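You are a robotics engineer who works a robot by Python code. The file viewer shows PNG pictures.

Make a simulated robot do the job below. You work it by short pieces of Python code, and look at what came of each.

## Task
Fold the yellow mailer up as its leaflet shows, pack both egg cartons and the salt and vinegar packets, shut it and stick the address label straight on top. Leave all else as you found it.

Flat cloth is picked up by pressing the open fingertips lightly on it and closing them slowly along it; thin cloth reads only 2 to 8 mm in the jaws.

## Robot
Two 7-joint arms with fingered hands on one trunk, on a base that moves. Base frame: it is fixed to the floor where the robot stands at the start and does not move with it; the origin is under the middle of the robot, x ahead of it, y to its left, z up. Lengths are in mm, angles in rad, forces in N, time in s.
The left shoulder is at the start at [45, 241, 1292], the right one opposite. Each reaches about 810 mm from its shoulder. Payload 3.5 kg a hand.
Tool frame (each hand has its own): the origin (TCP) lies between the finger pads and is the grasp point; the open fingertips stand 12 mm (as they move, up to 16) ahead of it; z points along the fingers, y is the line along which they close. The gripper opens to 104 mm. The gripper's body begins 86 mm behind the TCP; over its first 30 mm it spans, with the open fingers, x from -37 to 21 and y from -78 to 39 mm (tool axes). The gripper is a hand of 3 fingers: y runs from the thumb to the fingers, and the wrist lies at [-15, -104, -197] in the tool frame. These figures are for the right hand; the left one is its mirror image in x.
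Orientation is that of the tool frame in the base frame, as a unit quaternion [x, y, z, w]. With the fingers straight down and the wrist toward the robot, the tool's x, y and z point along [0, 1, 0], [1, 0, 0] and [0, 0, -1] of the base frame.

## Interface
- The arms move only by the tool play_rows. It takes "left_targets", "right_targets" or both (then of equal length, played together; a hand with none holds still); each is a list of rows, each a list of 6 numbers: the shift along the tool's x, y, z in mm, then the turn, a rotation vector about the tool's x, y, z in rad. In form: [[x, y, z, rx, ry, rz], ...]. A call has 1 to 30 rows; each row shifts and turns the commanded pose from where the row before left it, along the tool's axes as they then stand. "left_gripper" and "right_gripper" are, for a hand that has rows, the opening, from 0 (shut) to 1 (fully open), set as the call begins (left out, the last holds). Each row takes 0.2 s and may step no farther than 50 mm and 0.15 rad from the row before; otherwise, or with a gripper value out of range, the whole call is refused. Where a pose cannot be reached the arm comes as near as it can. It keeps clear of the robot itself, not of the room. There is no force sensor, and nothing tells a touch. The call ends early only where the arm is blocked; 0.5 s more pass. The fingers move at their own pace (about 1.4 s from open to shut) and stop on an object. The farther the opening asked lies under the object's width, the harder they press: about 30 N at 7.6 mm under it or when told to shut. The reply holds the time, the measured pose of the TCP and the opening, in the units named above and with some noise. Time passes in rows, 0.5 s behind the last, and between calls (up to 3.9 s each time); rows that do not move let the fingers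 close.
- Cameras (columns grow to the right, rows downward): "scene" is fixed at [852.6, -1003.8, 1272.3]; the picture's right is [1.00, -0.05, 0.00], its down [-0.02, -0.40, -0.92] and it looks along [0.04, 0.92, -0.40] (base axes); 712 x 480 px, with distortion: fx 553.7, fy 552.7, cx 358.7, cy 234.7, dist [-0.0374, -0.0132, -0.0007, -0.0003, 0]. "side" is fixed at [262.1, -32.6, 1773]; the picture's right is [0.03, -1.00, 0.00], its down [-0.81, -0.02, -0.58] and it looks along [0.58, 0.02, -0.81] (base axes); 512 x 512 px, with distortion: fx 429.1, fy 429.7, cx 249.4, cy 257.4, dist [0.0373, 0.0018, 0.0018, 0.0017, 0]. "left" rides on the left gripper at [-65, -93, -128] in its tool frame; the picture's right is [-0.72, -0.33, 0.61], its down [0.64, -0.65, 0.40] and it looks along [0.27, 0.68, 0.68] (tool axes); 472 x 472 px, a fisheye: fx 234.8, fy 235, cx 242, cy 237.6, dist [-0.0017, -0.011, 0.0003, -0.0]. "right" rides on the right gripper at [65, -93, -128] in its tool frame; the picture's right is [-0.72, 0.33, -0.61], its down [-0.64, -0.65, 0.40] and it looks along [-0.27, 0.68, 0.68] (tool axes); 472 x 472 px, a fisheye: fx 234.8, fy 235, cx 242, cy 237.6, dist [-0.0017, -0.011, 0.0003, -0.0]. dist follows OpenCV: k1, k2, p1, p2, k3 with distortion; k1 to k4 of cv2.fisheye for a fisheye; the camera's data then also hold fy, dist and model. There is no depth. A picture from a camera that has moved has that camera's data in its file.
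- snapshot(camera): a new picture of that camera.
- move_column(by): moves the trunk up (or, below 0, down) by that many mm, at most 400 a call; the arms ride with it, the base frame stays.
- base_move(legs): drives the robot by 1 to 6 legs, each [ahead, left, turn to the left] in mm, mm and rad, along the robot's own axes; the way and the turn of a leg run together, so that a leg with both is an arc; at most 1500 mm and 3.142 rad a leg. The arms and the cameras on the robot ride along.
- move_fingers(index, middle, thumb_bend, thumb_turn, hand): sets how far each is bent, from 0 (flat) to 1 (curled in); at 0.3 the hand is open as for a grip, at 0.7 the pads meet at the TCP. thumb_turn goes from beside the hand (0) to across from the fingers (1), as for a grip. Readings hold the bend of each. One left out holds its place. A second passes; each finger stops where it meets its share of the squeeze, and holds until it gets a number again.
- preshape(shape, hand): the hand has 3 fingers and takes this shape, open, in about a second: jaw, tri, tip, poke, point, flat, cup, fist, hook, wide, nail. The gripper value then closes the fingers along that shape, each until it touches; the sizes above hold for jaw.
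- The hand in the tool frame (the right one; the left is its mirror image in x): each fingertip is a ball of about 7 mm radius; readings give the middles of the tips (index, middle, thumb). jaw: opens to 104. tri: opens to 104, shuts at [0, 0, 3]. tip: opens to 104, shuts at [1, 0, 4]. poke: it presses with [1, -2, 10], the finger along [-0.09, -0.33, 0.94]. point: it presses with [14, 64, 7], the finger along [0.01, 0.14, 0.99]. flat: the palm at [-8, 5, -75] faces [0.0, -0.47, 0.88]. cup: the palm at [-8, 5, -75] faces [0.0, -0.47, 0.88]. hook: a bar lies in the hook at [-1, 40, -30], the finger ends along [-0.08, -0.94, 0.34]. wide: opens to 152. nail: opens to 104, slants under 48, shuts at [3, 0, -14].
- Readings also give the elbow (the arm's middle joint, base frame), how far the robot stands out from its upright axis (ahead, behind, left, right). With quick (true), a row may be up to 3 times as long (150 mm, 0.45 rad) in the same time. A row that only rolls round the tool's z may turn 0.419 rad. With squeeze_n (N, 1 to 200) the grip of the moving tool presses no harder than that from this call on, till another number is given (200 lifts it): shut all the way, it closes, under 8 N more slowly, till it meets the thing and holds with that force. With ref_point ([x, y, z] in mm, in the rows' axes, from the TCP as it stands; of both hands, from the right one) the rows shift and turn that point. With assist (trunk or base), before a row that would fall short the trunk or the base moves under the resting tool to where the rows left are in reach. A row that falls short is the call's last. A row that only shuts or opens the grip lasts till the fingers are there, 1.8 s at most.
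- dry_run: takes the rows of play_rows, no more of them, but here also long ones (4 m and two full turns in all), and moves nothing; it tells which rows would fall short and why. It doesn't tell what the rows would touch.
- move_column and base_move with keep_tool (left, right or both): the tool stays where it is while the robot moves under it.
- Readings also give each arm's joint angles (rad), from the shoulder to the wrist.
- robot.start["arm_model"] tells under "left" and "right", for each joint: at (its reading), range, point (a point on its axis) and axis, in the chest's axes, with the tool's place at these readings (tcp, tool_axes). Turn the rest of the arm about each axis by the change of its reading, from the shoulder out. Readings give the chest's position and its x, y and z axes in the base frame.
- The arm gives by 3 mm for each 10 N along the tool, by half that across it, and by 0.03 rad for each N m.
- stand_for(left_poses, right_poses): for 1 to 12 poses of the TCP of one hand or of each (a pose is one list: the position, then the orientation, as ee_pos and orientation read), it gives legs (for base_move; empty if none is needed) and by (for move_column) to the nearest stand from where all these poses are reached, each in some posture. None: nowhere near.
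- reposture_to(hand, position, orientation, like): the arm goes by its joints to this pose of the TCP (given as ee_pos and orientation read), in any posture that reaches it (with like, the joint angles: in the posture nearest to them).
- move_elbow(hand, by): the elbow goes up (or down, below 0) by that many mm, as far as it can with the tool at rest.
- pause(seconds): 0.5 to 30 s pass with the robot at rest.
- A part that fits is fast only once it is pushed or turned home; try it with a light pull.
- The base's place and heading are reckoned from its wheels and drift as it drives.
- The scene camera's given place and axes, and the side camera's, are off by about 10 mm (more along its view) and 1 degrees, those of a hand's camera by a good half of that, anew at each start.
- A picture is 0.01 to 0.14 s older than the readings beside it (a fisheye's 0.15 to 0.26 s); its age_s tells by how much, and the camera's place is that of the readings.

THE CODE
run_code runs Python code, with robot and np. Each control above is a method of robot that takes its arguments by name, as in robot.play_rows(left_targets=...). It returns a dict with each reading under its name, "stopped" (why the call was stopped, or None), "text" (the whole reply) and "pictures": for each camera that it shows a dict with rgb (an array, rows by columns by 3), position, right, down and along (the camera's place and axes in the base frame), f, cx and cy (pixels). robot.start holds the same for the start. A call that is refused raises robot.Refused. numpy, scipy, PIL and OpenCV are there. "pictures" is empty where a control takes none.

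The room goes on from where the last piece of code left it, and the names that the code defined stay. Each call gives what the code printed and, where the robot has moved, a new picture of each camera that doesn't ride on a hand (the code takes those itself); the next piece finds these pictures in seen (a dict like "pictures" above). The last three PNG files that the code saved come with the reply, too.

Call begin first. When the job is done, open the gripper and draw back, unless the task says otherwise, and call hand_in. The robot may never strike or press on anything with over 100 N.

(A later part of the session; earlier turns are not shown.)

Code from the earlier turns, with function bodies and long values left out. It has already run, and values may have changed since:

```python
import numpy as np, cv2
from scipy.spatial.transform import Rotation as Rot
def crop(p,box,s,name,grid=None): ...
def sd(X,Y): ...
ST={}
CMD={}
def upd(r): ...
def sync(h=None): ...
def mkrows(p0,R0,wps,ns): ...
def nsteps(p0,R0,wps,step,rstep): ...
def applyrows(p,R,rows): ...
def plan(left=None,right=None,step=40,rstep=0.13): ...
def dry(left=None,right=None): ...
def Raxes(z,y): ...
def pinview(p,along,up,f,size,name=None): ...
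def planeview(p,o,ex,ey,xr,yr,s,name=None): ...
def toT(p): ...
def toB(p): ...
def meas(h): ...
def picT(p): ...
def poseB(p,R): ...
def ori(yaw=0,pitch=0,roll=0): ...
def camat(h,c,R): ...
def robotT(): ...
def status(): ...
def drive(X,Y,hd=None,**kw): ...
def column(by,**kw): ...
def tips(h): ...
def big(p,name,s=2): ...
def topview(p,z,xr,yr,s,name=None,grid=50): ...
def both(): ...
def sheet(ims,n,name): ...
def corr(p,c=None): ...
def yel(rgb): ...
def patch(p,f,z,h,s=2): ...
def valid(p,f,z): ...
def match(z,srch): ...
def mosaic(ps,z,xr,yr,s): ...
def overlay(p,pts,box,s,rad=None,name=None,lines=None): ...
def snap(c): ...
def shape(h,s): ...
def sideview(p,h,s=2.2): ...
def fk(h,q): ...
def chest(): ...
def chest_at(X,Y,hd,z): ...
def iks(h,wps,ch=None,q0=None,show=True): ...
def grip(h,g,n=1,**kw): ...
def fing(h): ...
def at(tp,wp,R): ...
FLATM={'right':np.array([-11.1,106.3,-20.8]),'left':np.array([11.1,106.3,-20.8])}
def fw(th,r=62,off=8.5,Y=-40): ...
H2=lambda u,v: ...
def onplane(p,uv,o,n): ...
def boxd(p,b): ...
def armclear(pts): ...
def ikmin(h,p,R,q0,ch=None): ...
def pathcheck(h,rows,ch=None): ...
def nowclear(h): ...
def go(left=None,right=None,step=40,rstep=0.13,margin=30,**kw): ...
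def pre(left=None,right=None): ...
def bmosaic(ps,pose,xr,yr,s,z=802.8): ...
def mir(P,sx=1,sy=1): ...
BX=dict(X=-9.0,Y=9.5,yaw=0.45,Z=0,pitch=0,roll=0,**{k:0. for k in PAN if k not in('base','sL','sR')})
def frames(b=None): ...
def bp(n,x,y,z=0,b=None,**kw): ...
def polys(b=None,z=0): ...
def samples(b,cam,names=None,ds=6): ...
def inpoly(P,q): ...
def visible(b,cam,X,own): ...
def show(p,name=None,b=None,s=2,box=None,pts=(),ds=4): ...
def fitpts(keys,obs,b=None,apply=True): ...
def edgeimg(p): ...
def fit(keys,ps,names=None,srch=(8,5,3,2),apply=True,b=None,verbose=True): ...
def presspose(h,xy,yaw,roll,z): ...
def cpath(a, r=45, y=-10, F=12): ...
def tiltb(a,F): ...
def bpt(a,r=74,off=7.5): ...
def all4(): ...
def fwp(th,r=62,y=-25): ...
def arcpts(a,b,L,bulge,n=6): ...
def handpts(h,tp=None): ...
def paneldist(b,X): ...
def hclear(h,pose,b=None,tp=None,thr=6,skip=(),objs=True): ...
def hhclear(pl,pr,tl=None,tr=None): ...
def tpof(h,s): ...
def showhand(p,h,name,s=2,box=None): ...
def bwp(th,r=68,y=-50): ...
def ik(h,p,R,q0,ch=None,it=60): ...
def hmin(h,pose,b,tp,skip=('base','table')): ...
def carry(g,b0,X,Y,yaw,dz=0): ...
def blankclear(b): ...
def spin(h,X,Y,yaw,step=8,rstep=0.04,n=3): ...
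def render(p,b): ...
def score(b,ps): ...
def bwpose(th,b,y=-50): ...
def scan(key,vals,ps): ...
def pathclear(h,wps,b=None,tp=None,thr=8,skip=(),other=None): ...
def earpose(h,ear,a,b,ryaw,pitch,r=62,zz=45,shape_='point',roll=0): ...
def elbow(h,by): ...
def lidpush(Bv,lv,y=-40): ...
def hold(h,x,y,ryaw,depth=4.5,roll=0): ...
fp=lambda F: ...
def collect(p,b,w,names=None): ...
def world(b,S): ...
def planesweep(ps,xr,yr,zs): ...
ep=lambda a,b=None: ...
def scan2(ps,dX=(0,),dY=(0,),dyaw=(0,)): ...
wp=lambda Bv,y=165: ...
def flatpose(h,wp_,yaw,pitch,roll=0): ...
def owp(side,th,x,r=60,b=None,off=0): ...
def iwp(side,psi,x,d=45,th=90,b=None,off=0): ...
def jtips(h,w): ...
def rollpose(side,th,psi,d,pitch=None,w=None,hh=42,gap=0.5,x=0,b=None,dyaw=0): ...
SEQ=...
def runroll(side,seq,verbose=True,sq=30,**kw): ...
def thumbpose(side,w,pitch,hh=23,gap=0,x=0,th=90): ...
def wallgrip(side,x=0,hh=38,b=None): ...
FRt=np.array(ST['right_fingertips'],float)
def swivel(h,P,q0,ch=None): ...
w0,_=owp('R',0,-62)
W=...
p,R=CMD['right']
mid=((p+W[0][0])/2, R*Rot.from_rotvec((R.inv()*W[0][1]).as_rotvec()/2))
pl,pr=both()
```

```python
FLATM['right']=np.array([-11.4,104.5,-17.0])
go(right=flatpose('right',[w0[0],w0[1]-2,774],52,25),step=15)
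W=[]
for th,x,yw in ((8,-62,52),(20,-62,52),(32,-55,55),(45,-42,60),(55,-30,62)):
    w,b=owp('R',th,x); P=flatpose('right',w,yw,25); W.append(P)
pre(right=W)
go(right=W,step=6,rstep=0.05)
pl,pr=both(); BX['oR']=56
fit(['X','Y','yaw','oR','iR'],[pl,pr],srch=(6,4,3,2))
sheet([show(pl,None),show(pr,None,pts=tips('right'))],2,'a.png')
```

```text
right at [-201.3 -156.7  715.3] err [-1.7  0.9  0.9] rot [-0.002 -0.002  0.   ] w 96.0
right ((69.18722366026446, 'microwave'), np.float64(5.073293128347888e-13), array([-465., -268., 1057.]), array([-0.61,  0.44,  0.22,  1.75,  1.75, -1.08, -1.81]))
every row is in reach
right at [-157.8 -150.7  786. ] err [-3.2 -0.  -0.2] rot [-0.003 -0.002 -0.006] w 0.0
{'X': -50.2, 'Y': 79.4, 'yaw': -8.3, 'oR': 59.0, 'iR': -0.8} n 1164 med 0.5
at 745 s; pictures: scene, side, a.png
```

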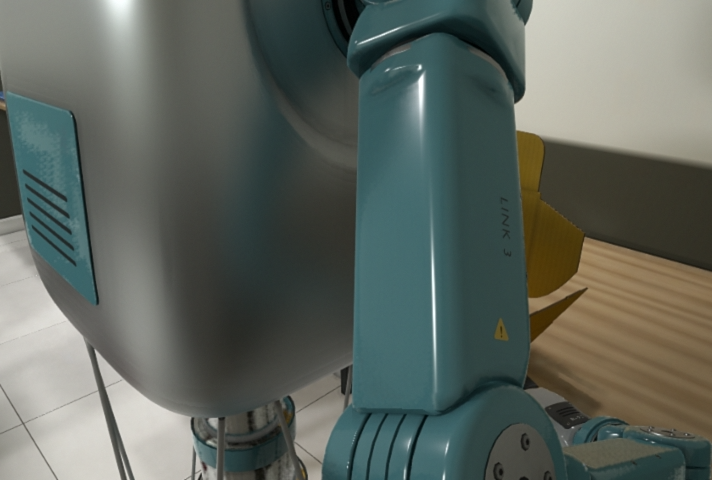

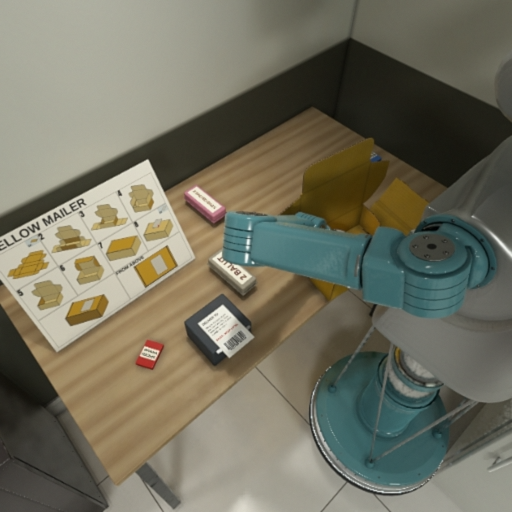

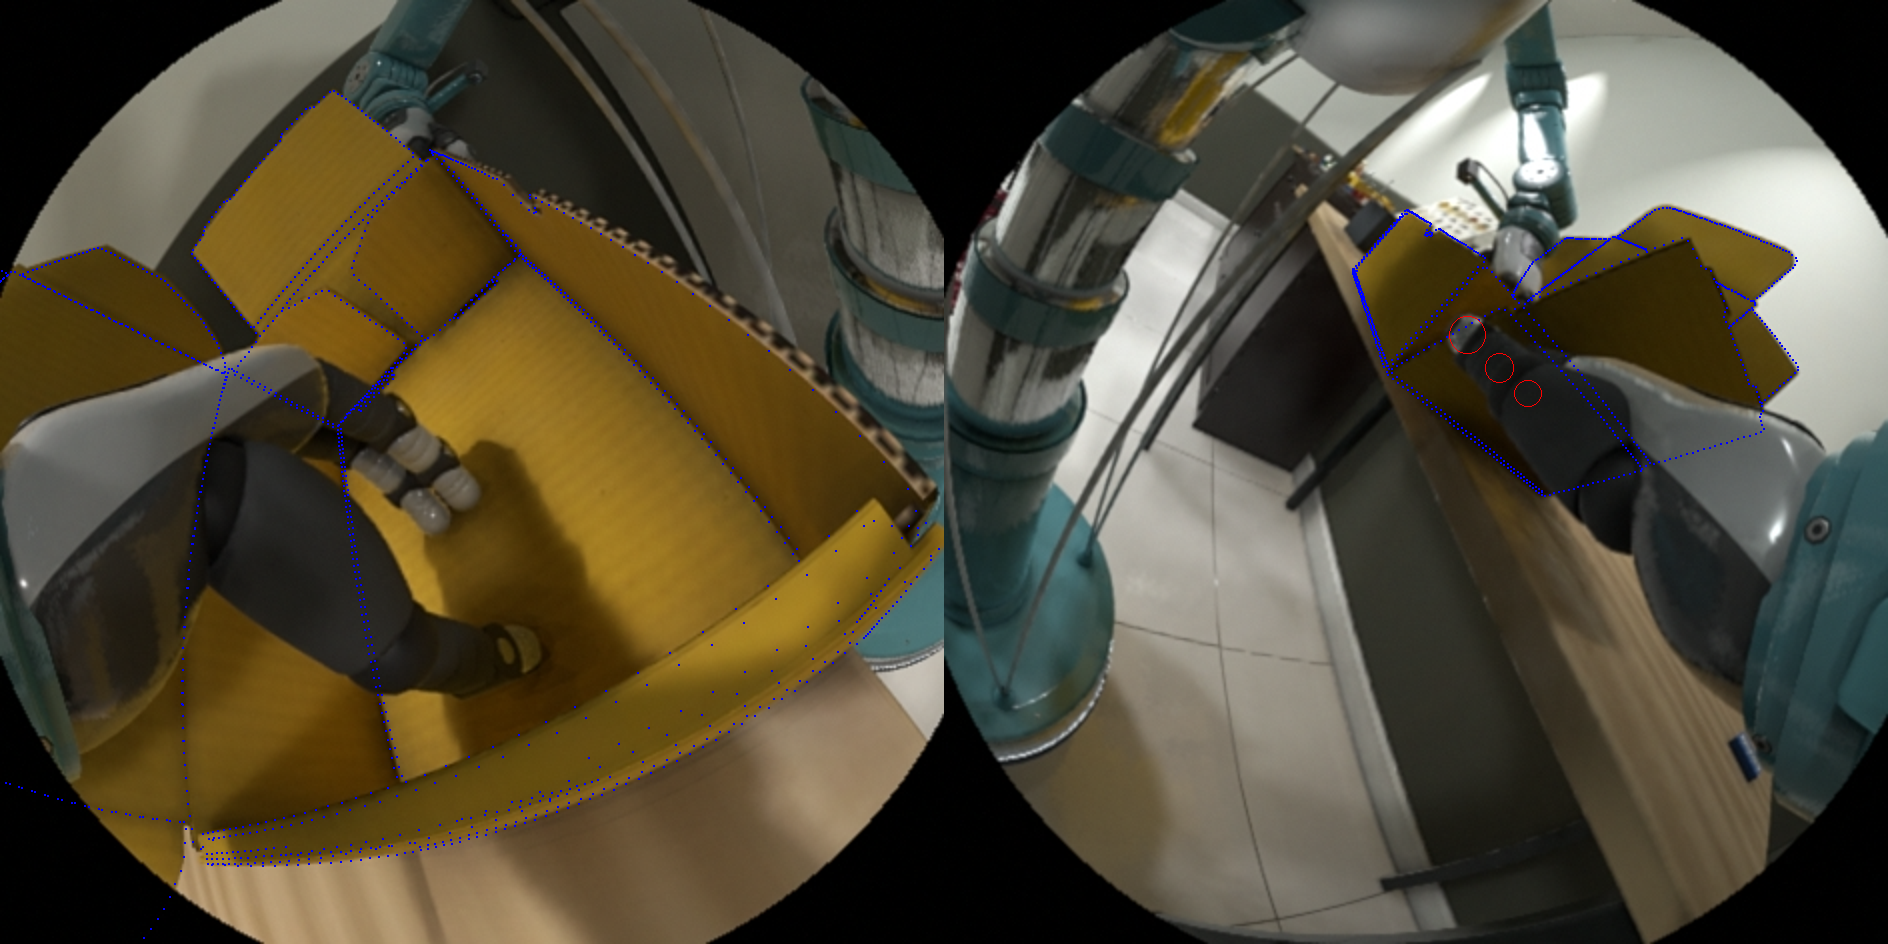

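```python
W=[]
for th,x,yw in ((65,-20,63),(75,-12,64),(83,-8,64),(88,-8,64)):
    w,b=owp('R',th,x); P=flatpose('right',w,yw,25); W.append(P)
pre(right=W)
go(right=W,step=6,rstep=0.05,margin=45)
pl,pr=both(); BX['oR']=89; BX['iR']=0
fit(['X','Y','yaw','F','B','oR'],[pl,pr],srch=(5,3,2))
sheet([show(pl,None),show(pr,None,pts=tips('right'))],2,'a.png')
W=[]
w,b=owp('R',89,-5,78); W.append(flatpose('right',w,65,25))
for psi,d,th,pt in ((3,20,89,25),(10,42,89,23),(25,45,90,20),(45,45,90,15),(62,45,90,10),(80,45,90,5),(95,45,90,0)):
    w,b=iwp('R',psi,0,d,th); P=flatpose('right',w,69,pt); W.append(P)
    print(psi,w.round(),hclear('right',P,b,FRt,thr=10),hhclear(CMD['left'],P,None,FRt),'|',hclear('left',meas('left'),b,thr=14,skip=('base','table')))
pre(right=W); print(toT(ST['right_elbow']))
```

```text
right ((86.57851893952186, 'table'), np.float64(6.598804282229502e-13), array([-447., -271., 1047.]), array([-0.53,  0.45,  0.16,  1.81,  1.67, -1.06, -1.68]))
every row is in reach
right at [-128.1 -125.9  801. ] err [-1.9  0.3 -0.5] rot [ 0.003 -0.003 -0.007] w 0.0
{'X': -49.7, 'Y': 79.3, 'yaw': -8.2, 'F': 87.7, 'B': 86.8, 'oR': 87.7} n 1129 med 0.49
3 [-69. -52. 911.] middle_tip~iR:-0 index_tip~iR:5 (127, 'index', 'middle_tip') | 
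10 [-68. -46. 934.] middle_tip~iR:-0 index_tip~iR:5 (129, 'middle', 'middle_tip') | 
25 [-66. -31. 935.] middle_tip~iR:-0 index_tip~iR:6 (116, 'index', 'middle_tip') | 
45 [-63. -15. 928.] middle_tip~iR:-1 index_tip~iR:6 (99, 'index', 'middle_tip') | 
62 [-62.  -4. 918.] middle_tip~iR:-1 index_tip~iR:7 middle_d~iR:10 (85, 'index', 'middle_tip') | 
80 [-61.   4. 905.] middle_tip~iR:-1 index_tip~iR:7 middle_d~iR:8 (72, 'index', 'middle_tip') | 
95 [-60.   7. 893.] middle_tip~iR:-1 middle_d~iR:6 index_tip~iR:7 (64, 'index', 'middle_tip') | 
right ((100.61349620774931, 'table'), np.float64(3.591939703169756e-13), array([-381., -313., 1049.]), array([-0.31,  0.64, -0.13,  2.31,  0.95, -1.25, -0.72]))
every row is in reach
[-447.021 -267.494 1051.6  ]
at 749 s; pictures: scene, side, a.png
```

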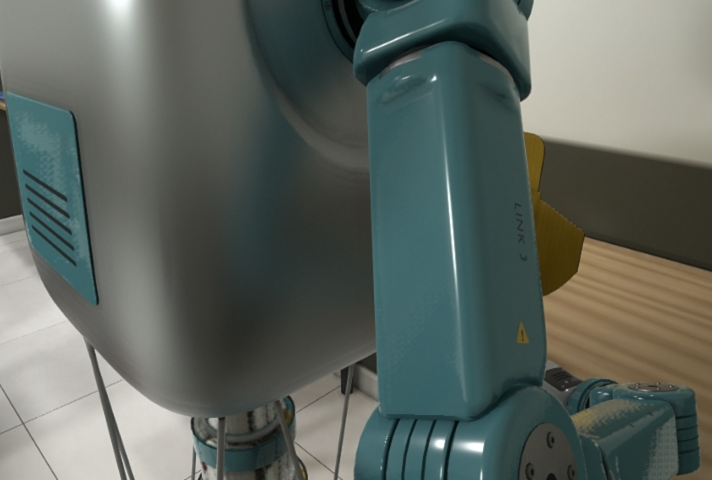

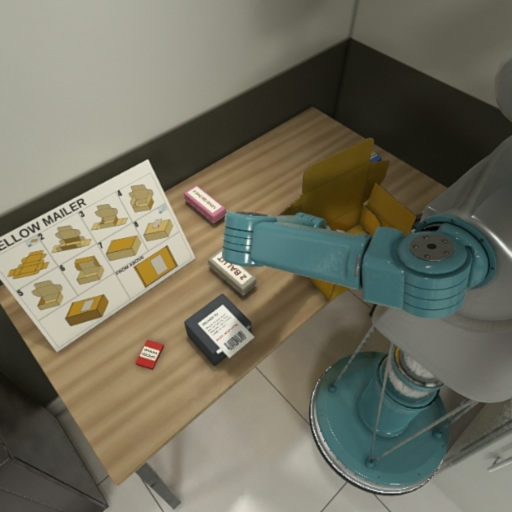

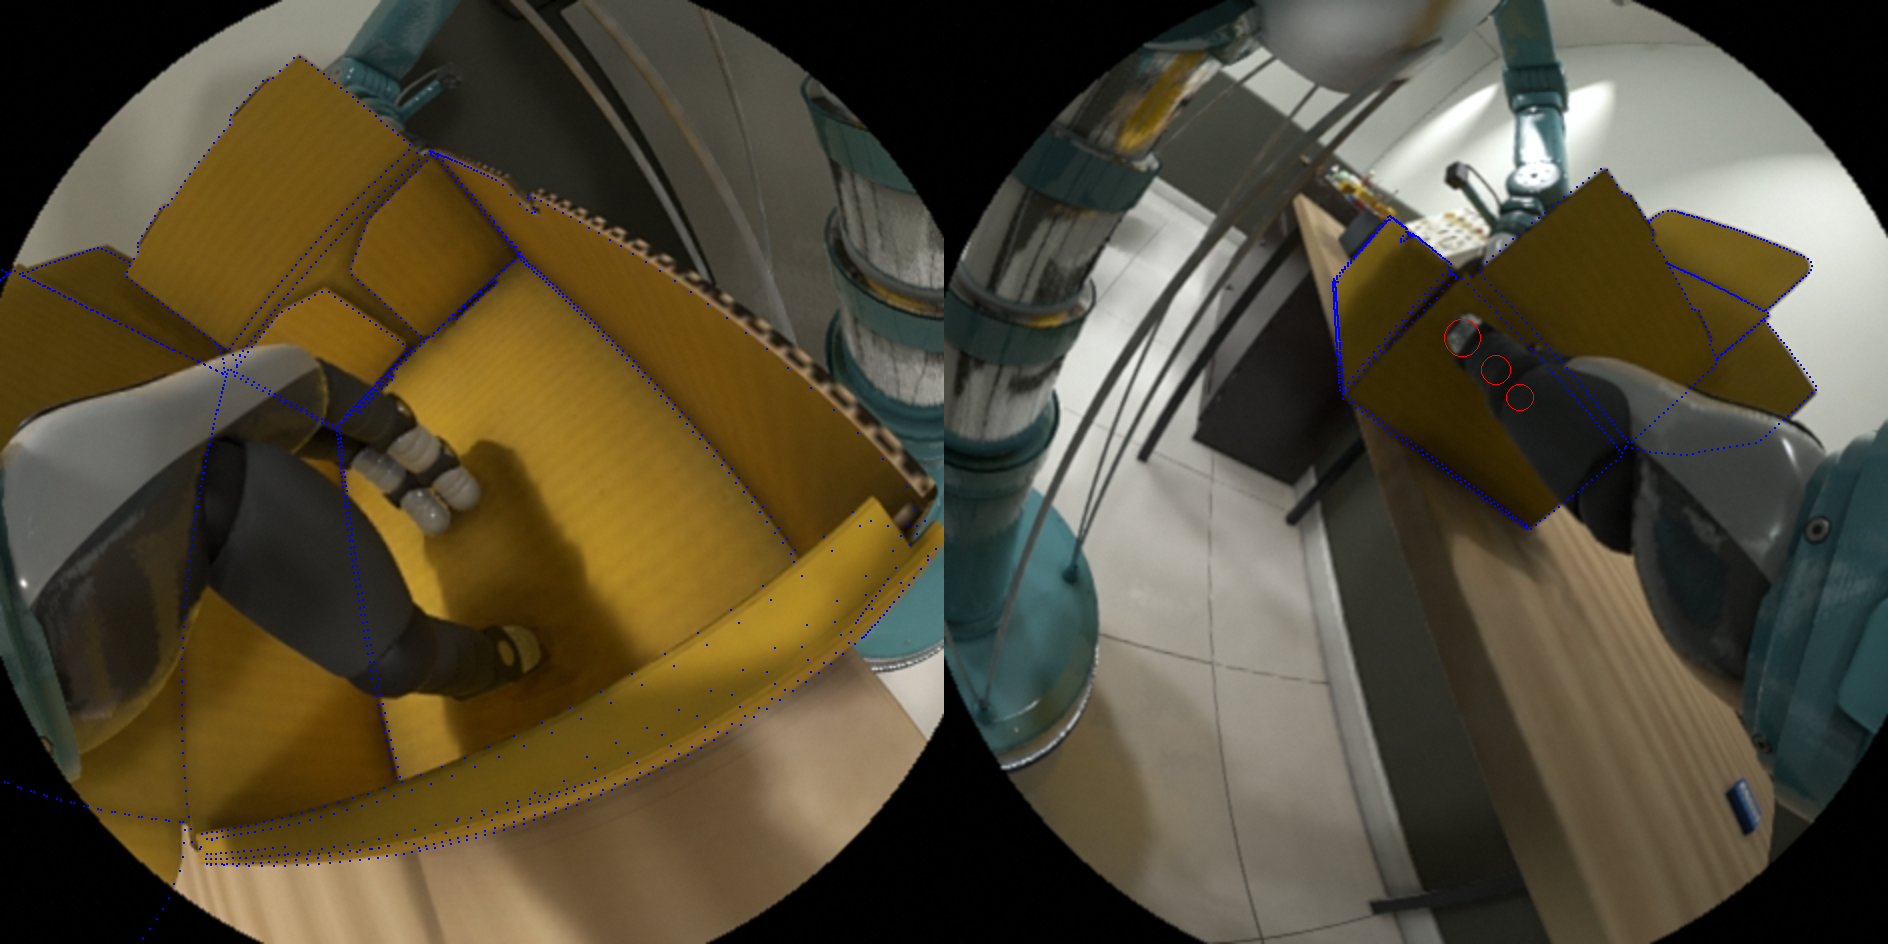

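```python
go(right=W[:5],step=7,margin=45)
pl,pr=both(); BX['oR']=90; BX['iR']=43
fit(['X','Y','yaw','oR','iR'],[pl,pr],srch=(8,5,3,2)); print(toT(ST['right_elbow']))
W=[]
for psi,d,th,pt in ((62,45,90,10),(80,45,90,5),(95,45,90,0)):
    w,b=iwp('R',psi,0,d,th); P=flatpose('right',w,69,pt); W.append(P)
go(right=W,step=6,margin=45)
pl,pr=both(); BX['iR']=90
fit(['X','Y','yaw','F','B','oR','iR'],[pl,pr],srch=(8,5,3,2))
sheet([show(pl,None),show(pr,None,pts=tips('right'))],2,'a.png')
```

```text
right at [-111.6 -101.3  885.1] err [-3.1 -0.3  0.5] rot [ 0.003 -0.006 -0.007] w 0.0
{'X': -49.5, 'Y': 79.4, 'yaw': -8.3, 'oR': 91.5, 'iR': 38.4} n 1327 med 0.48
[-426.043 -315.086 1065.2  ]
right at [-110.3  -85.3  875.8] err [-2.2  0.9 -0.1] rot [ 0.005 -0.008 -0.002] w 0.0
{'X': -49.7, 'Y': 78.8, 'yaw': -8.5, 'F': 88.6, 'B': 86.9, 'oR': 91.1, 'iR': 88.0} n 1218 med 0.48
at 756 s; pictures: scene, side, a.png
```

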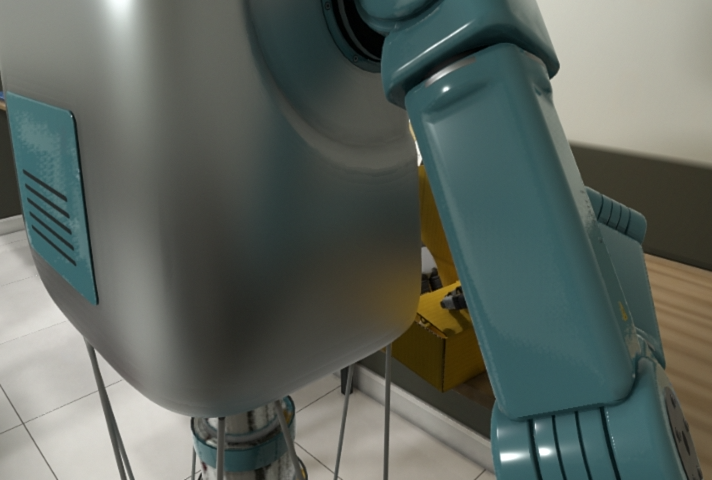

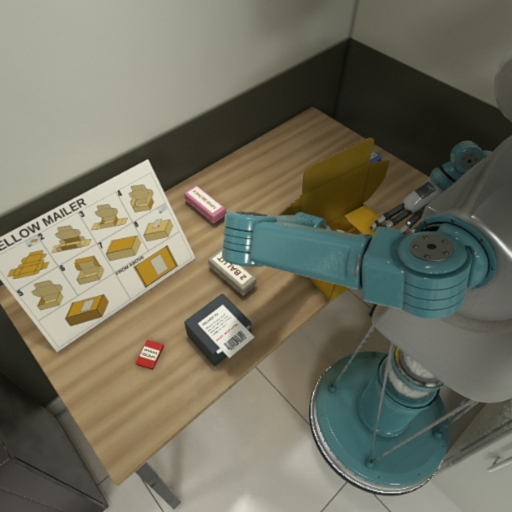

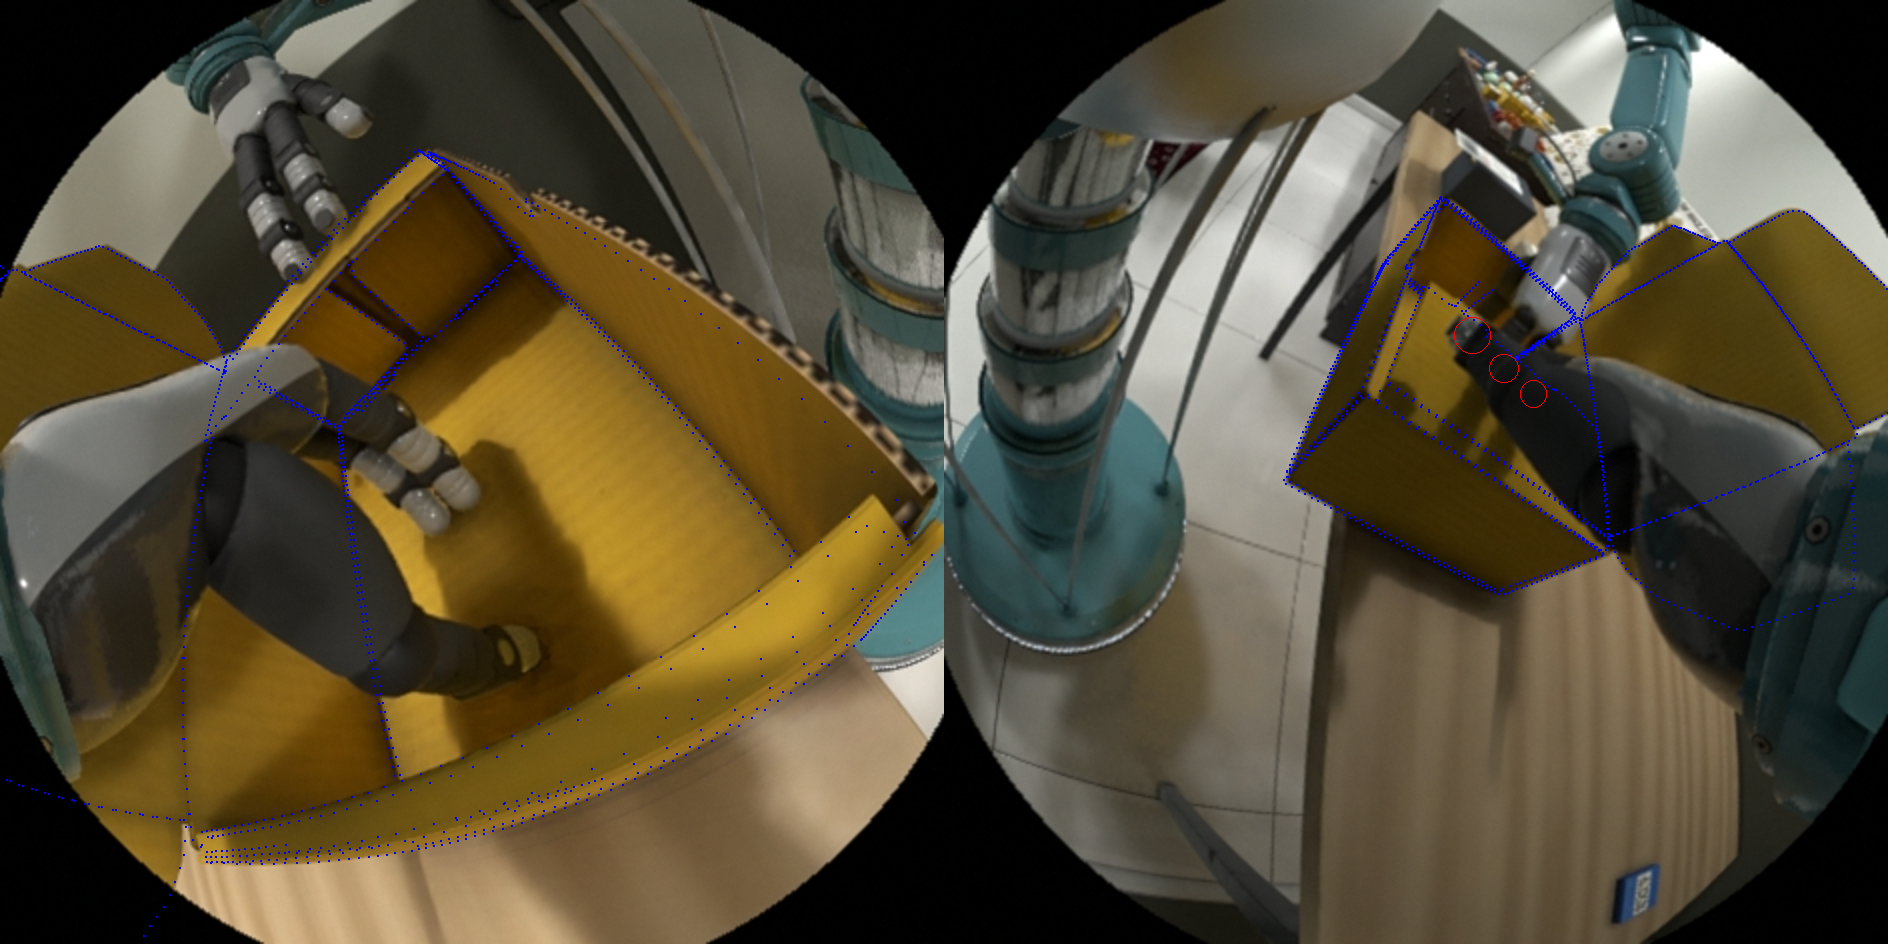

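```python
W=[]
for psi,d,th,pt in ((105,43,91,-4),(120,40,91,-10)):
    w,b=iwp('R',psi,3,d,th); P=flatpose('right',w,70,pt); W.append(P)
    print(psi,w.round(),hclear('right',P,b,FRt,thr=10))
pre(right=W)
go(right=W,step=5,rstep=0.05,margin=45)
pl,pr=both(); BX['iR']=115
fit(['X','Y','yaw','F','B','oR','iR'],[pl,pr],srch=(8,5,3,2))
sheet([show(pl,None),show(pr,None,pts=tips('right'))],2,'a.png')
upd(robot.pause(seconds=5))
W=[]
for psi,d,th,pt in ((100,43,90,-4),(85,45,87,2),(70,45,80,8),(55,45,70,12)):
    w,b=iwp('R',psi,3,d,th); P=flatpose('right',w,71,pt); W.append(P)
W.append(flatpose('right',[-62,-55,965],74,18)); W.append(flatpose('right',[-55,-60,1010],78,26))
pre(right=W); print(W[-1][0],hclear('right',W[-1],dict(BX,oR=68,iR=84),tpof('right',1.0),thr=30))
```

```text
105 [-58.   6. 884.] middle_tip~iR:-1 middle_d~iR:4 index_tip~iR:6
120 [-58.   2. 874.] middle_tip~iR:-1 middle_d~iR:2 index_tip~iR:6 middle~iR:7
right ((154.45063645178448, 'wallR'), np.float64(2.898045655182265e-13), array([-350., -305., 1037.]), array([-0.18,  0.62, -0.24,  2.32,  0.81, -1.45, -0.61]))
every row is in reach
right at [-107.   -93.   875.6] err [-1.9  0.7  0.6] rot [ 0.005 -0.005 -0.001] w 0.0
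{'X': -49.8, 'Y': 79.0, 'yaw': -8.4, 'F': 88.9, 'B': 87.1, 'oR': 89.1, 'iR': 114.1} n 1181 med 0.49
right ((106.9034149233421, 'wallR'), np.float64(6.185955885084441e-13), array([-385., -351., 1084.]), array([-0.39,  0.77,  0.25,  2.06,  1.85, -1.26, -1.33]))
every row is in reach
[ -84.129 -142.212  948.911]
at 764 s; pictures: scene, side, a.png
```

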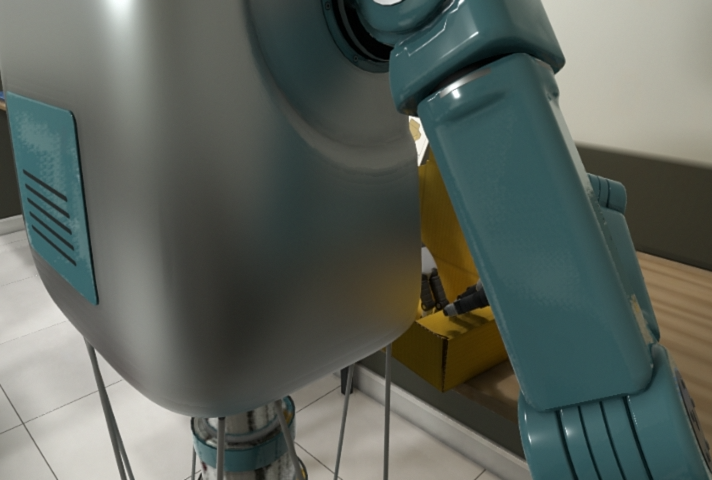

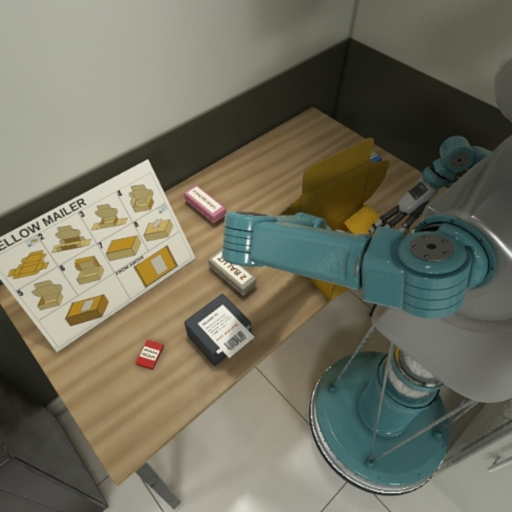

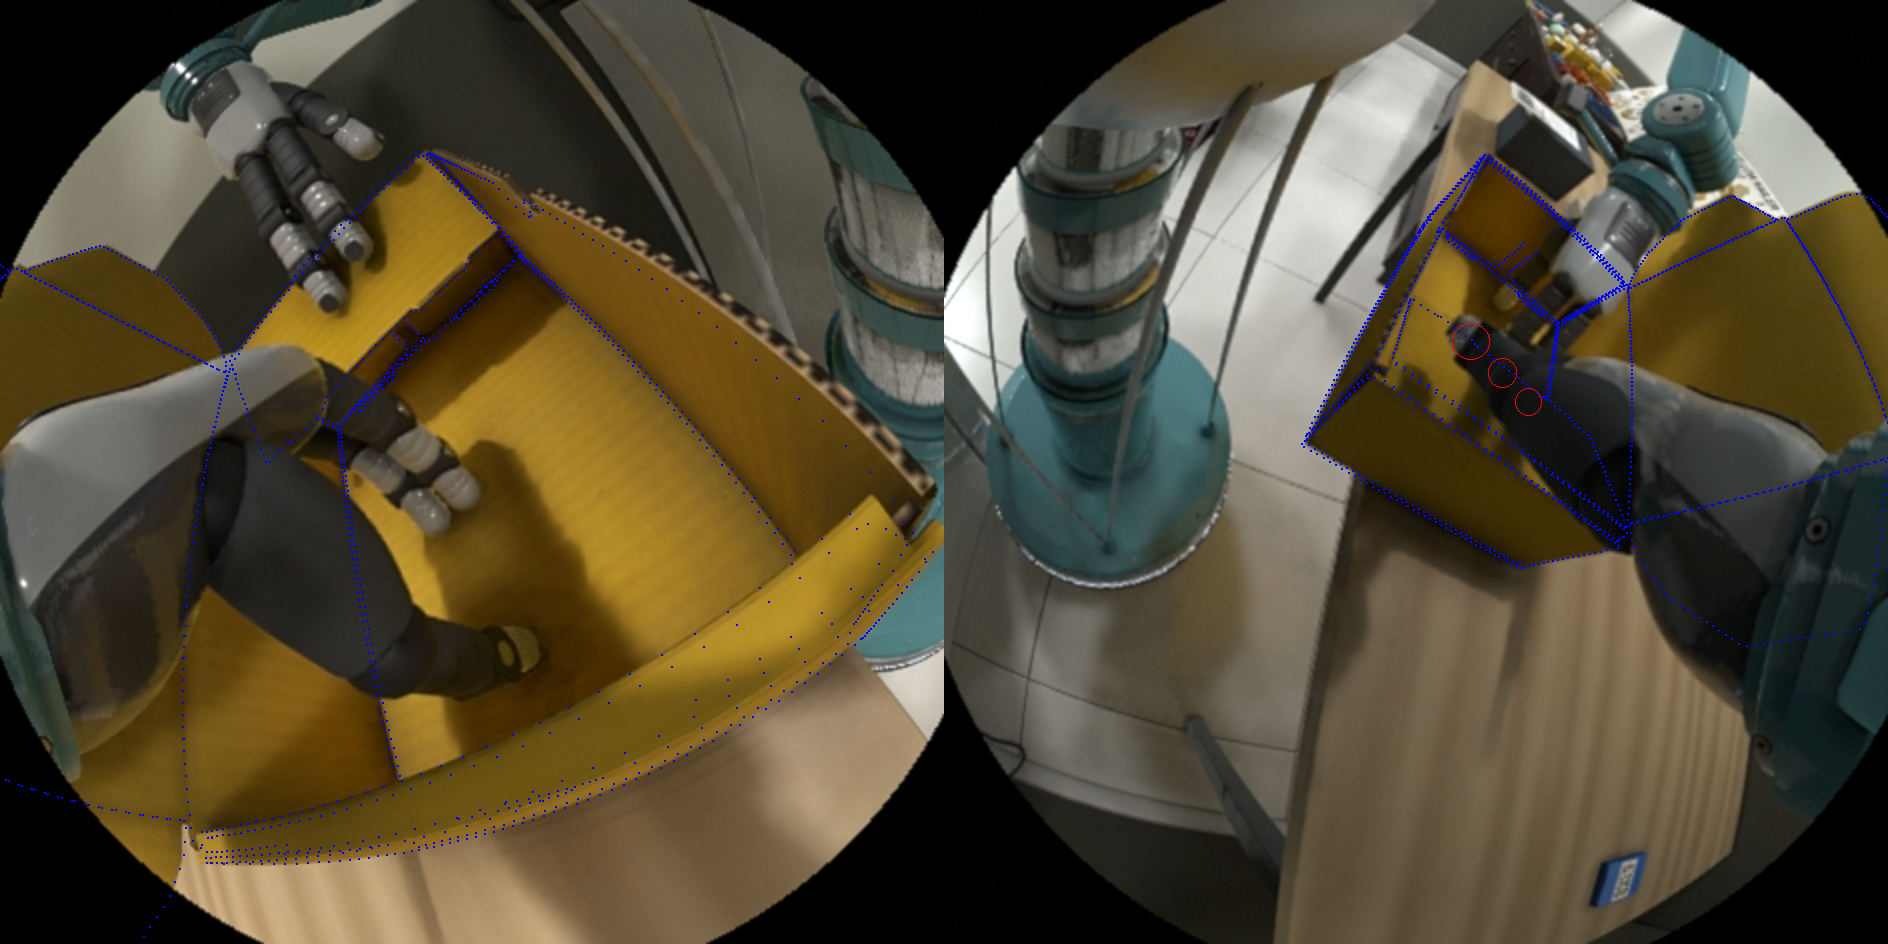

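```python
go(right=W,step=9,rstep=0.06,margin=45)
shape('right','jaw'); upd(robot.pause(seconds=1.0)); print(ST['right_fingertips'])
pl,pr=both()
best=max(((score(dict(BX,oR=o,iR=i),[pl,pr]),o,i) for o in range(58,80,4) for i in range(70,100,5))); print(best)
BX.update(oR=best[1],iR=best[2])
fit(['X','Y','yaw','F','B','oR','iR'],[pl,pr],srch=(5,3,2))
sheet([show(pl,None),show(pr,None,pts=tips('right'))],2,'a.png')
P0,w,pt,b=rollpose('R',BX['oR']-1,BX['iR']+1,45,42,104)
Pa=(P0[0]+P0[1].apply([0,0,-40])+[0,0,10],P0[1]); Pb=(P0[0]+[0,0,5],P0[1])
pathclear('right',[Pa,Pb],None,jtips('right',104),10,(),CMD['left']); pre(right=[Pa,Pb])
q0=None
for th,psi,d,pt,w in SEQ:
    P,w,pt,b=rollpose('R',th,psi,d,pt,w)
    q0=iks('right',[P],q0=q0)[0][0]
```

```text
right at [ -87.5 -141.3  949.5] err [-3.3  0.9  0.6] rot [ 0.003 -0.004 -0.002] w 0.0
[[6.0, 57.2, 3.4], [-11.5, 58.9, 3.9], [-0.1, -60.0, 0.7]]
(np.int64(87460), 78, 75)
{'X': -49.9, 'Y': 79.3, 'yaw': -8.3, 'F': 88.1, 'B': 86.9, 'oR': 78.6, 'iR': 75.1} n 1180 med 0.51
right path: [('index_tip~iR', 5.0), ('middle_tip~iR', 5.0)] other hand (101, 'middle', 'middle_tip')
right ((112.34108193416932, 'table'), np.float64(5.347886405838266e-13), array([-359., -284., 1025.]), array([-0.2 ,  0.52,  0.  ,  1.72,  1.91, -1.33, -1.67]))
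every row is in reach
right [-74. -83. 877.] err 0.0 q [-0.2   0.53  0.02  1.67  1.93 -1.36 -1.71] elb [-359. -287. 1027.] wr [ -89. -293.  953.]
right [-71. -63. 880.] err 0.0 q [-0.2   0.52 -0.02  1.74  1.87 -1.3  -1.64] elb [-358. -284. 1025.] wr [ -86. -270.  964.]
right [-68. -42. 879.] err 0.0 q [-0.18  0.51 -0.08  1.79  1.8  -1.24 -1.58] elb [-355. -280. 1022.] wr [ -82. -246.  970.]
right [-65. -25. 873.] err 0.0 q [-0.16  0.45 -0.09  1.73  1.82 -1.26 -1.65] elb [-352. -264. 1013.] wr [ -80. -234.  951.]
right [-65. -25. 868.] err 0.0 q [-0.16  0.5  -0.14  1.8   1.72 -1.18 -1.54] elb [-349. -277. 1019.] wr [ -79. -224.  968.]
right [-65. -26. 862.] err 0.0 q [-0.13  0.57 -0.22  1.87  1.61 -1.1  -1.41] elb [-342. -293. 1028.] wr [ -77. -211.  987.]
right [-65. -28. 857.] err 0.0 q [-0.08  0.65 -0.33  1.94  1.46 -1.04 -1.23] elb [-328. -309. 1038.] wr [ -75. -194. 1005.]
right [-66. -30. 852.] err 0.0 q [-0.01  0.71 -0.44  2.    1.29 -1.03 -1.02] elb [-310. -321. 1046.] wr [ -72. -175. 1023.]
right [-66. -34. 849.] err 0.0 q [ 0.07  0.74 -0.55  2.04  1.16 -1.05 -0.86] elb [-292. -328. 1053.] wr [ -69. -158. 1035.]
right [-67. -36. 847.] err 0.0 q [ 0.16  0.77 -0.66  2.07  1.06 -1.09 -0.72] elb [-274. -331. 1058.] wr [ -67. -143. 1044.]
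right [-67. -39. 846.] err 0.0 q [ 0.25  0.78 -0.76  2.08  0.98 -1.13 -0.61] elb [-256. -333. 1064.] wr [ -65. -128. 1051.]
at 775 s; pictures: scene, side, a.png
```

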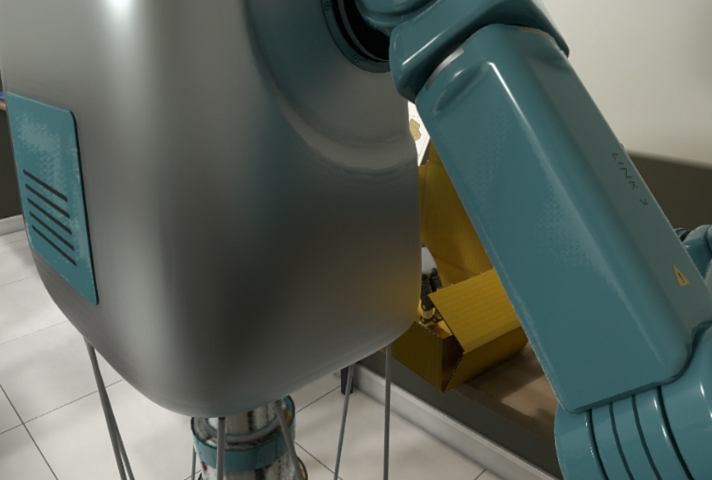

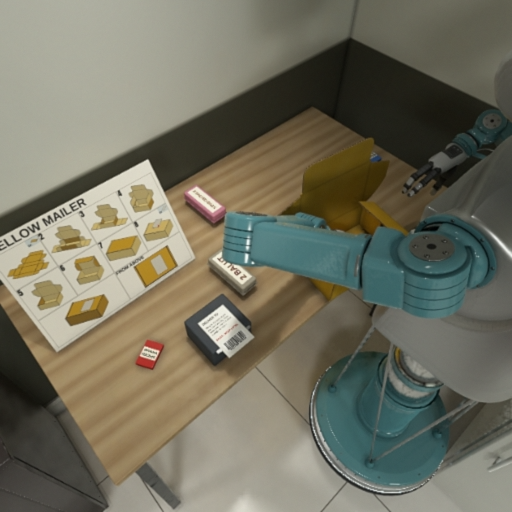

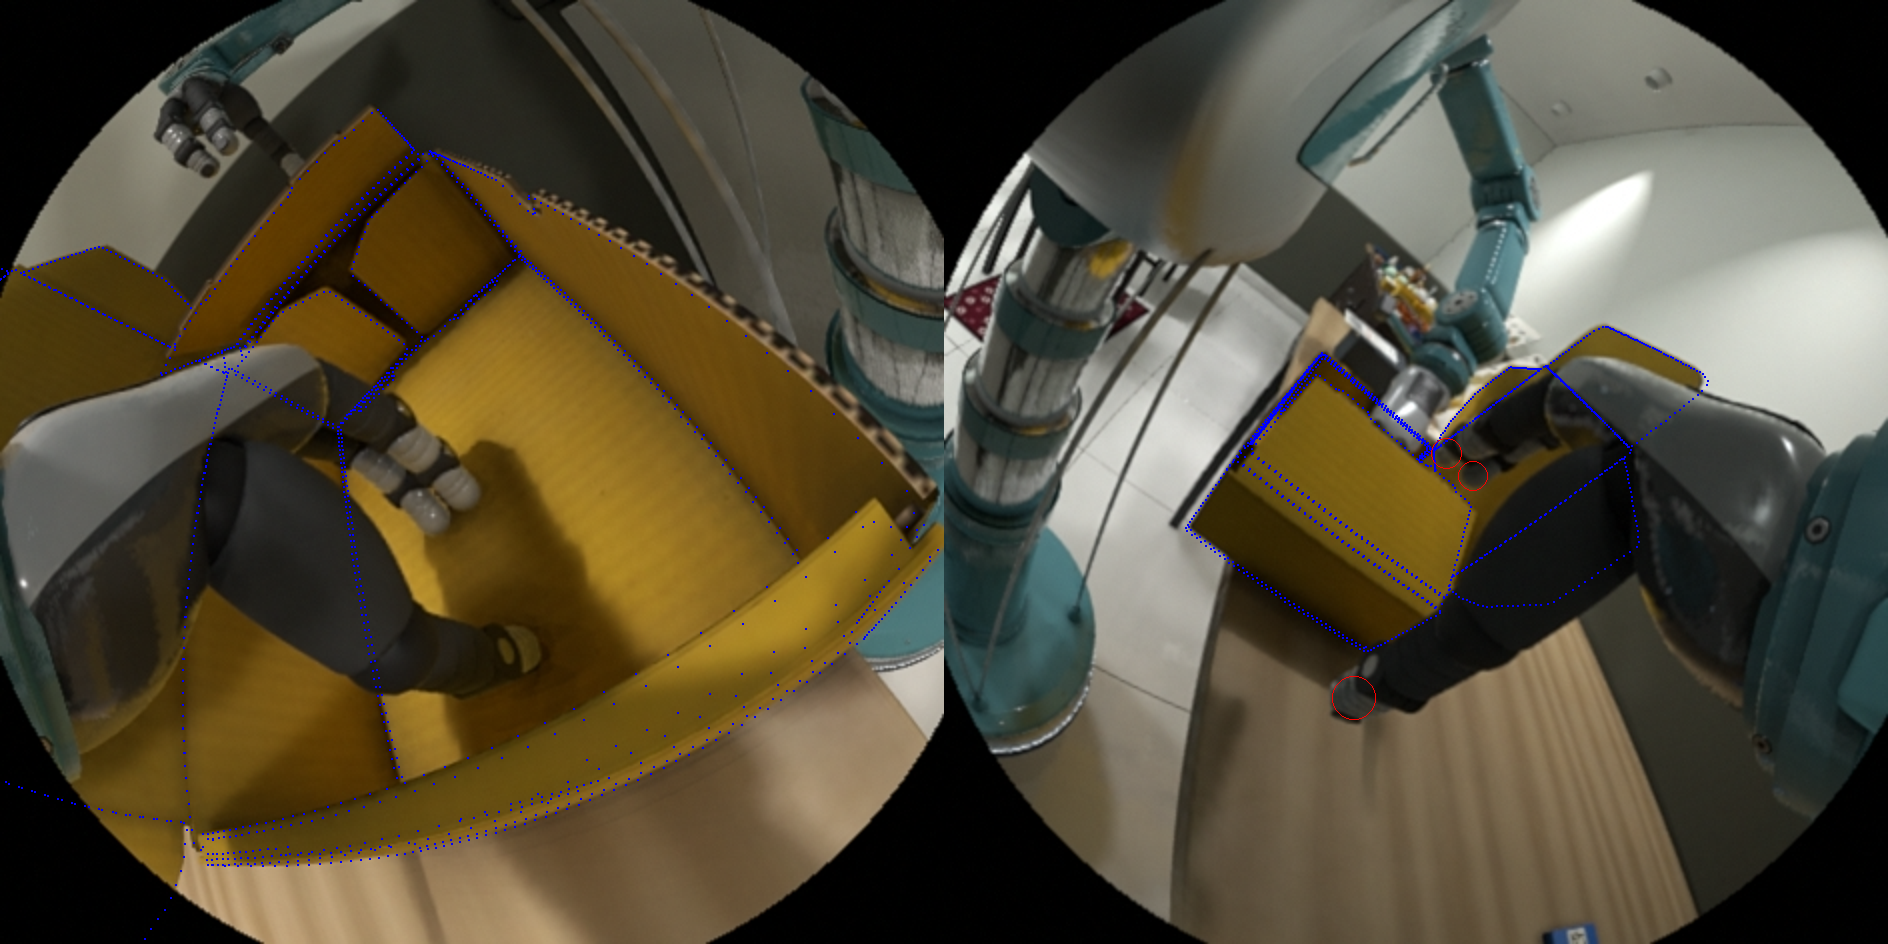

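```python
BX.update(oR=72,iR=83); fit(['oR','iR'],[pr],srch=(4,3,2))
P0,w,pt,b=rollpose('R',70,84,45,42,104)
Pa=(P0[0]+P0[1].apply([0,0,-40])+[0,0,10],P0[1]); Pb=(P0[0]+[0,0,5],P0[1])
go(right=Pa,step=30,rstep=0.1,margin=45); go(right=Pb,step=12)
b=runroll('R',[(72,85,45,42,97),(75,86,45,41,91),(78,86,45,40,85),(82,87,45,39,79),(86,88,45,39,73),(89,90,44,40,68),(90,94,44),(90,103,43),(90,112,42),(90,120,42),(90,128,42),(90,135,42)],verbose=False)
pl,pr=both(); BX.update(oR=90,iR=134)
fit(['X','Y','yaw','F','B','oR','iR'],[pl,pr],srch=(6,4,3,2))
sheet([show(pl,None,pts=tips('right')),show(pr,None,pts=tips('right'))],2,'a.png'); print(ST['right_width'],meas('right')[0]-CMD['right'][0])
```

```text
{'oR': 70.3, 'iR': 76.9} n 535 med 0.5
right at [ -79.2 -103.2  916.6] err [-2.5  1.4  0.8] rot [-0.002 -0.004  0.002] w 97.3
right at [-76.7 -76.  880.9] err [-3.8  2.1 -0.2] rot [-0.004 -0.004 -0.001] w 97.3
{'X': -49.6, 'Y': 79.2, 'yaw': -8.4, 'F': 88.0, 'B': 87.2, 'oR': 90.5, 'iR': 142.0} n 1052 med 0.5
36.4 [-2.274  0.46   0.968]
at 792 s; pictures: scene, side, a.png
```

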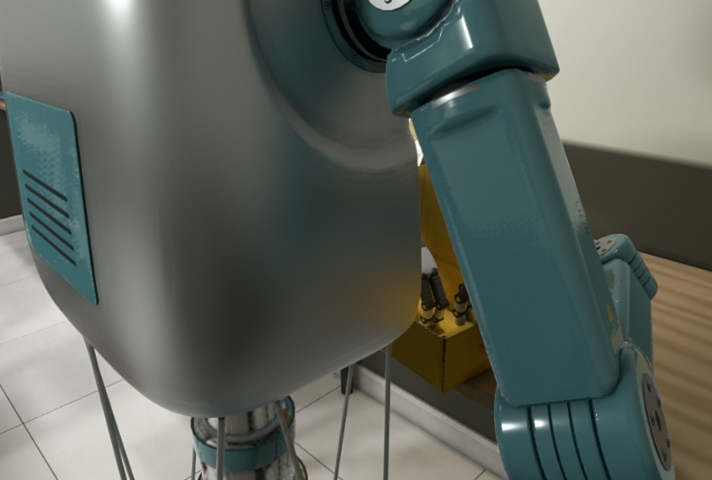

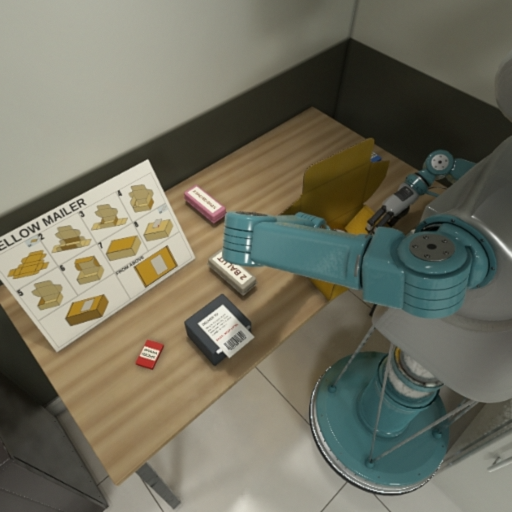

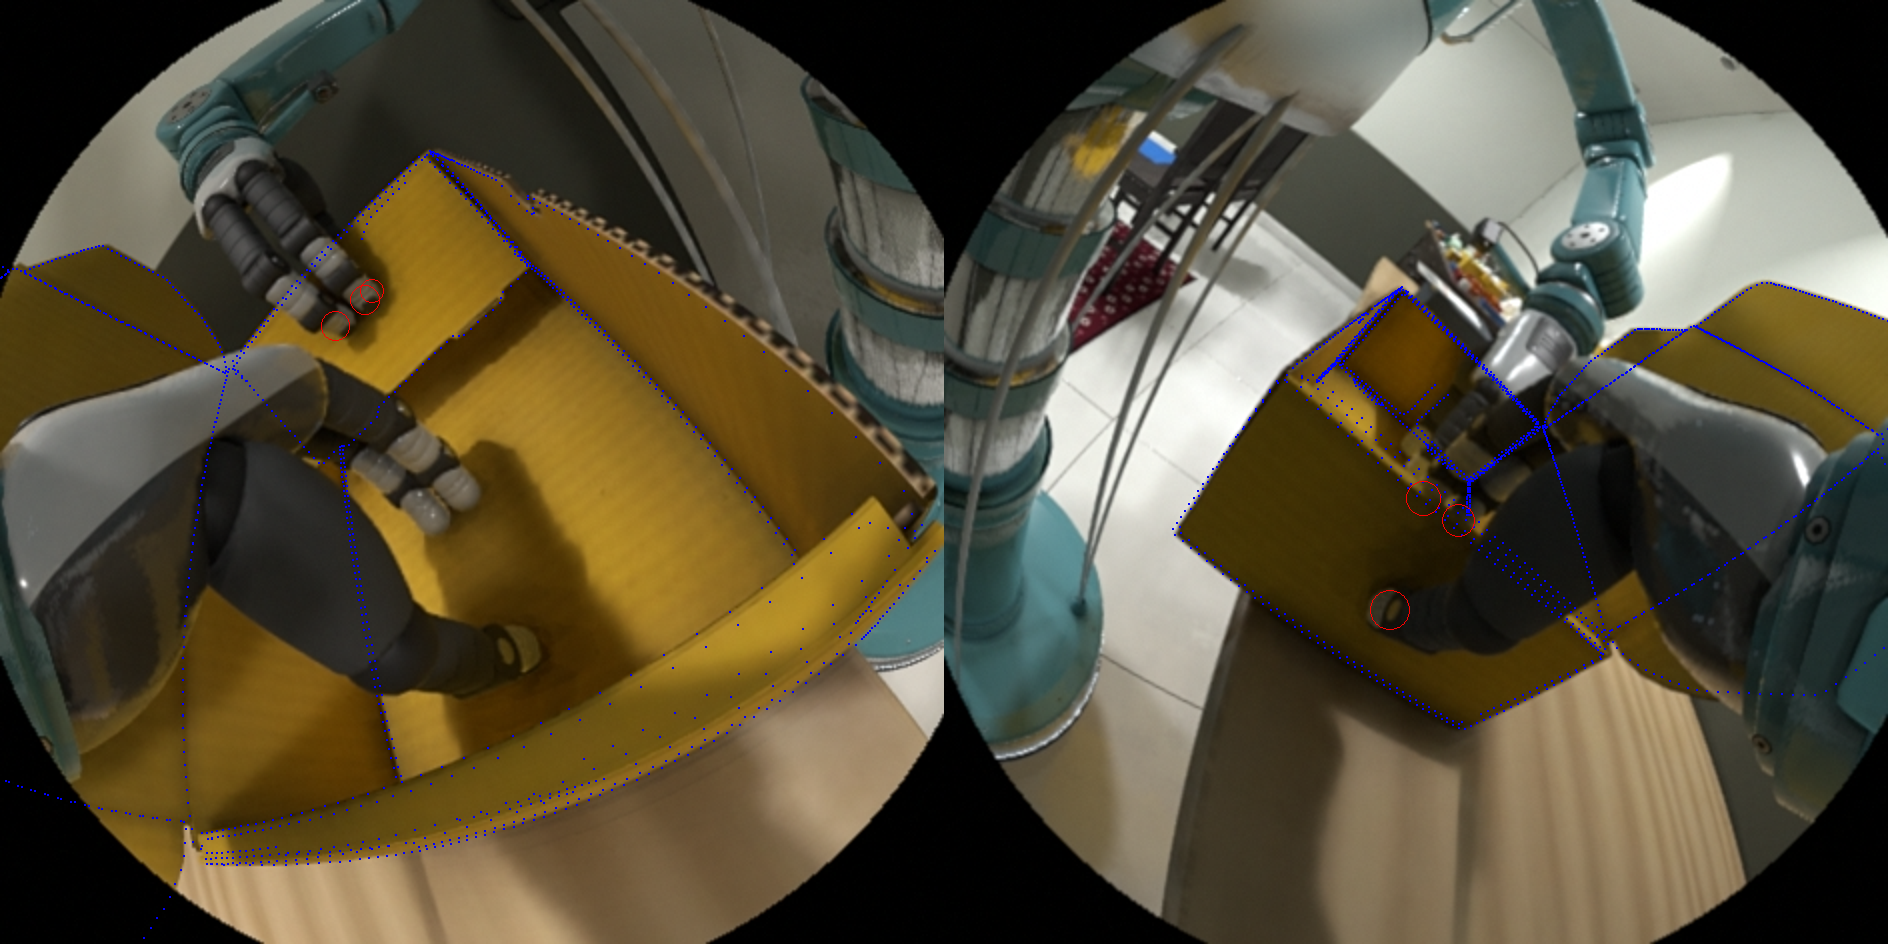

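```python
for psi,d,hh in ((146,49,36),(151,56,30),(156,63,23)):
    P,w,pt,b=rollpose('R',90,psi,d,hh=hh,gap=1.5,x=2)
    print(round(w,1),round(pt,1),hclear('right',P,b,jtips('right',w),thr=7))
    go(right=P,step=5,rstep=0.05,squeeze_n=30,quiet=True)
print(ST['right_width'],tips('right'))
for w,pt in ((29,5),(23,7),(16,9),(9,11)):
    P=thumbpose('R',w,pt,hh=23.5,gap=0.5,x=2)
    go(right=P,rg=max(0,(w-1))/104,step=5,rstep=0.04,squeeze_n=30,quiet=True)
    print(w,ST['right_width'],(meas('right')[0]-P[0]).round(1),ST['right_fingertips'])
    if ST['right_width']>w+8: break
pl,pr=both()
crop(pl,(90,60,280,250),5,'b.png'); big(pr,'a.png'); print(ST['right_width'])
```

```text
37.4 13.4 index_tip~iR:-0 middle_tip~iR:-0 thumb_tip~oR:2
36.9 9.9 index_tip~iR:-0 middle_tip~iR:-0 thumb_tip~oR:2
35.4 7.2 index_tip~iR:-0 middle_tip~iR:-0 thumb_tip~oR:2
38.2 [[-69.145  -0.881 830.831]
 [-52.227  -4.062 830.418]
 [-71.033 -55.593 824.934]]
29 31.9 [-2.6 -0.8 -2.1] [[5.1, 20.4, 3.3], [-11.4, 21.4, 1.9], [-0.1, -16.7, 0.2]]
23 26.0 [-2.2 -0.3 -1.1] [[6.0, 19.7, 2.8], [-10.9, 19.4, 2.5], [0.4, -16.9, 1.3]]
16 21.6 [-2.1 -0.5 -1.7] [[3.7, 14.7, 1.4], [-10.7, 16.7, 2.2], [0.0, -12.0, 0.6]]
9 12.0 [-2.7  1.2  0.5] [[6.0, 11.0, 3.6], [-10.9, 10.7, 3.2], [0.3, -7.4, 0.8]]
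10.8
at 800 s; pictures: scene, side, b.png, a.png
```

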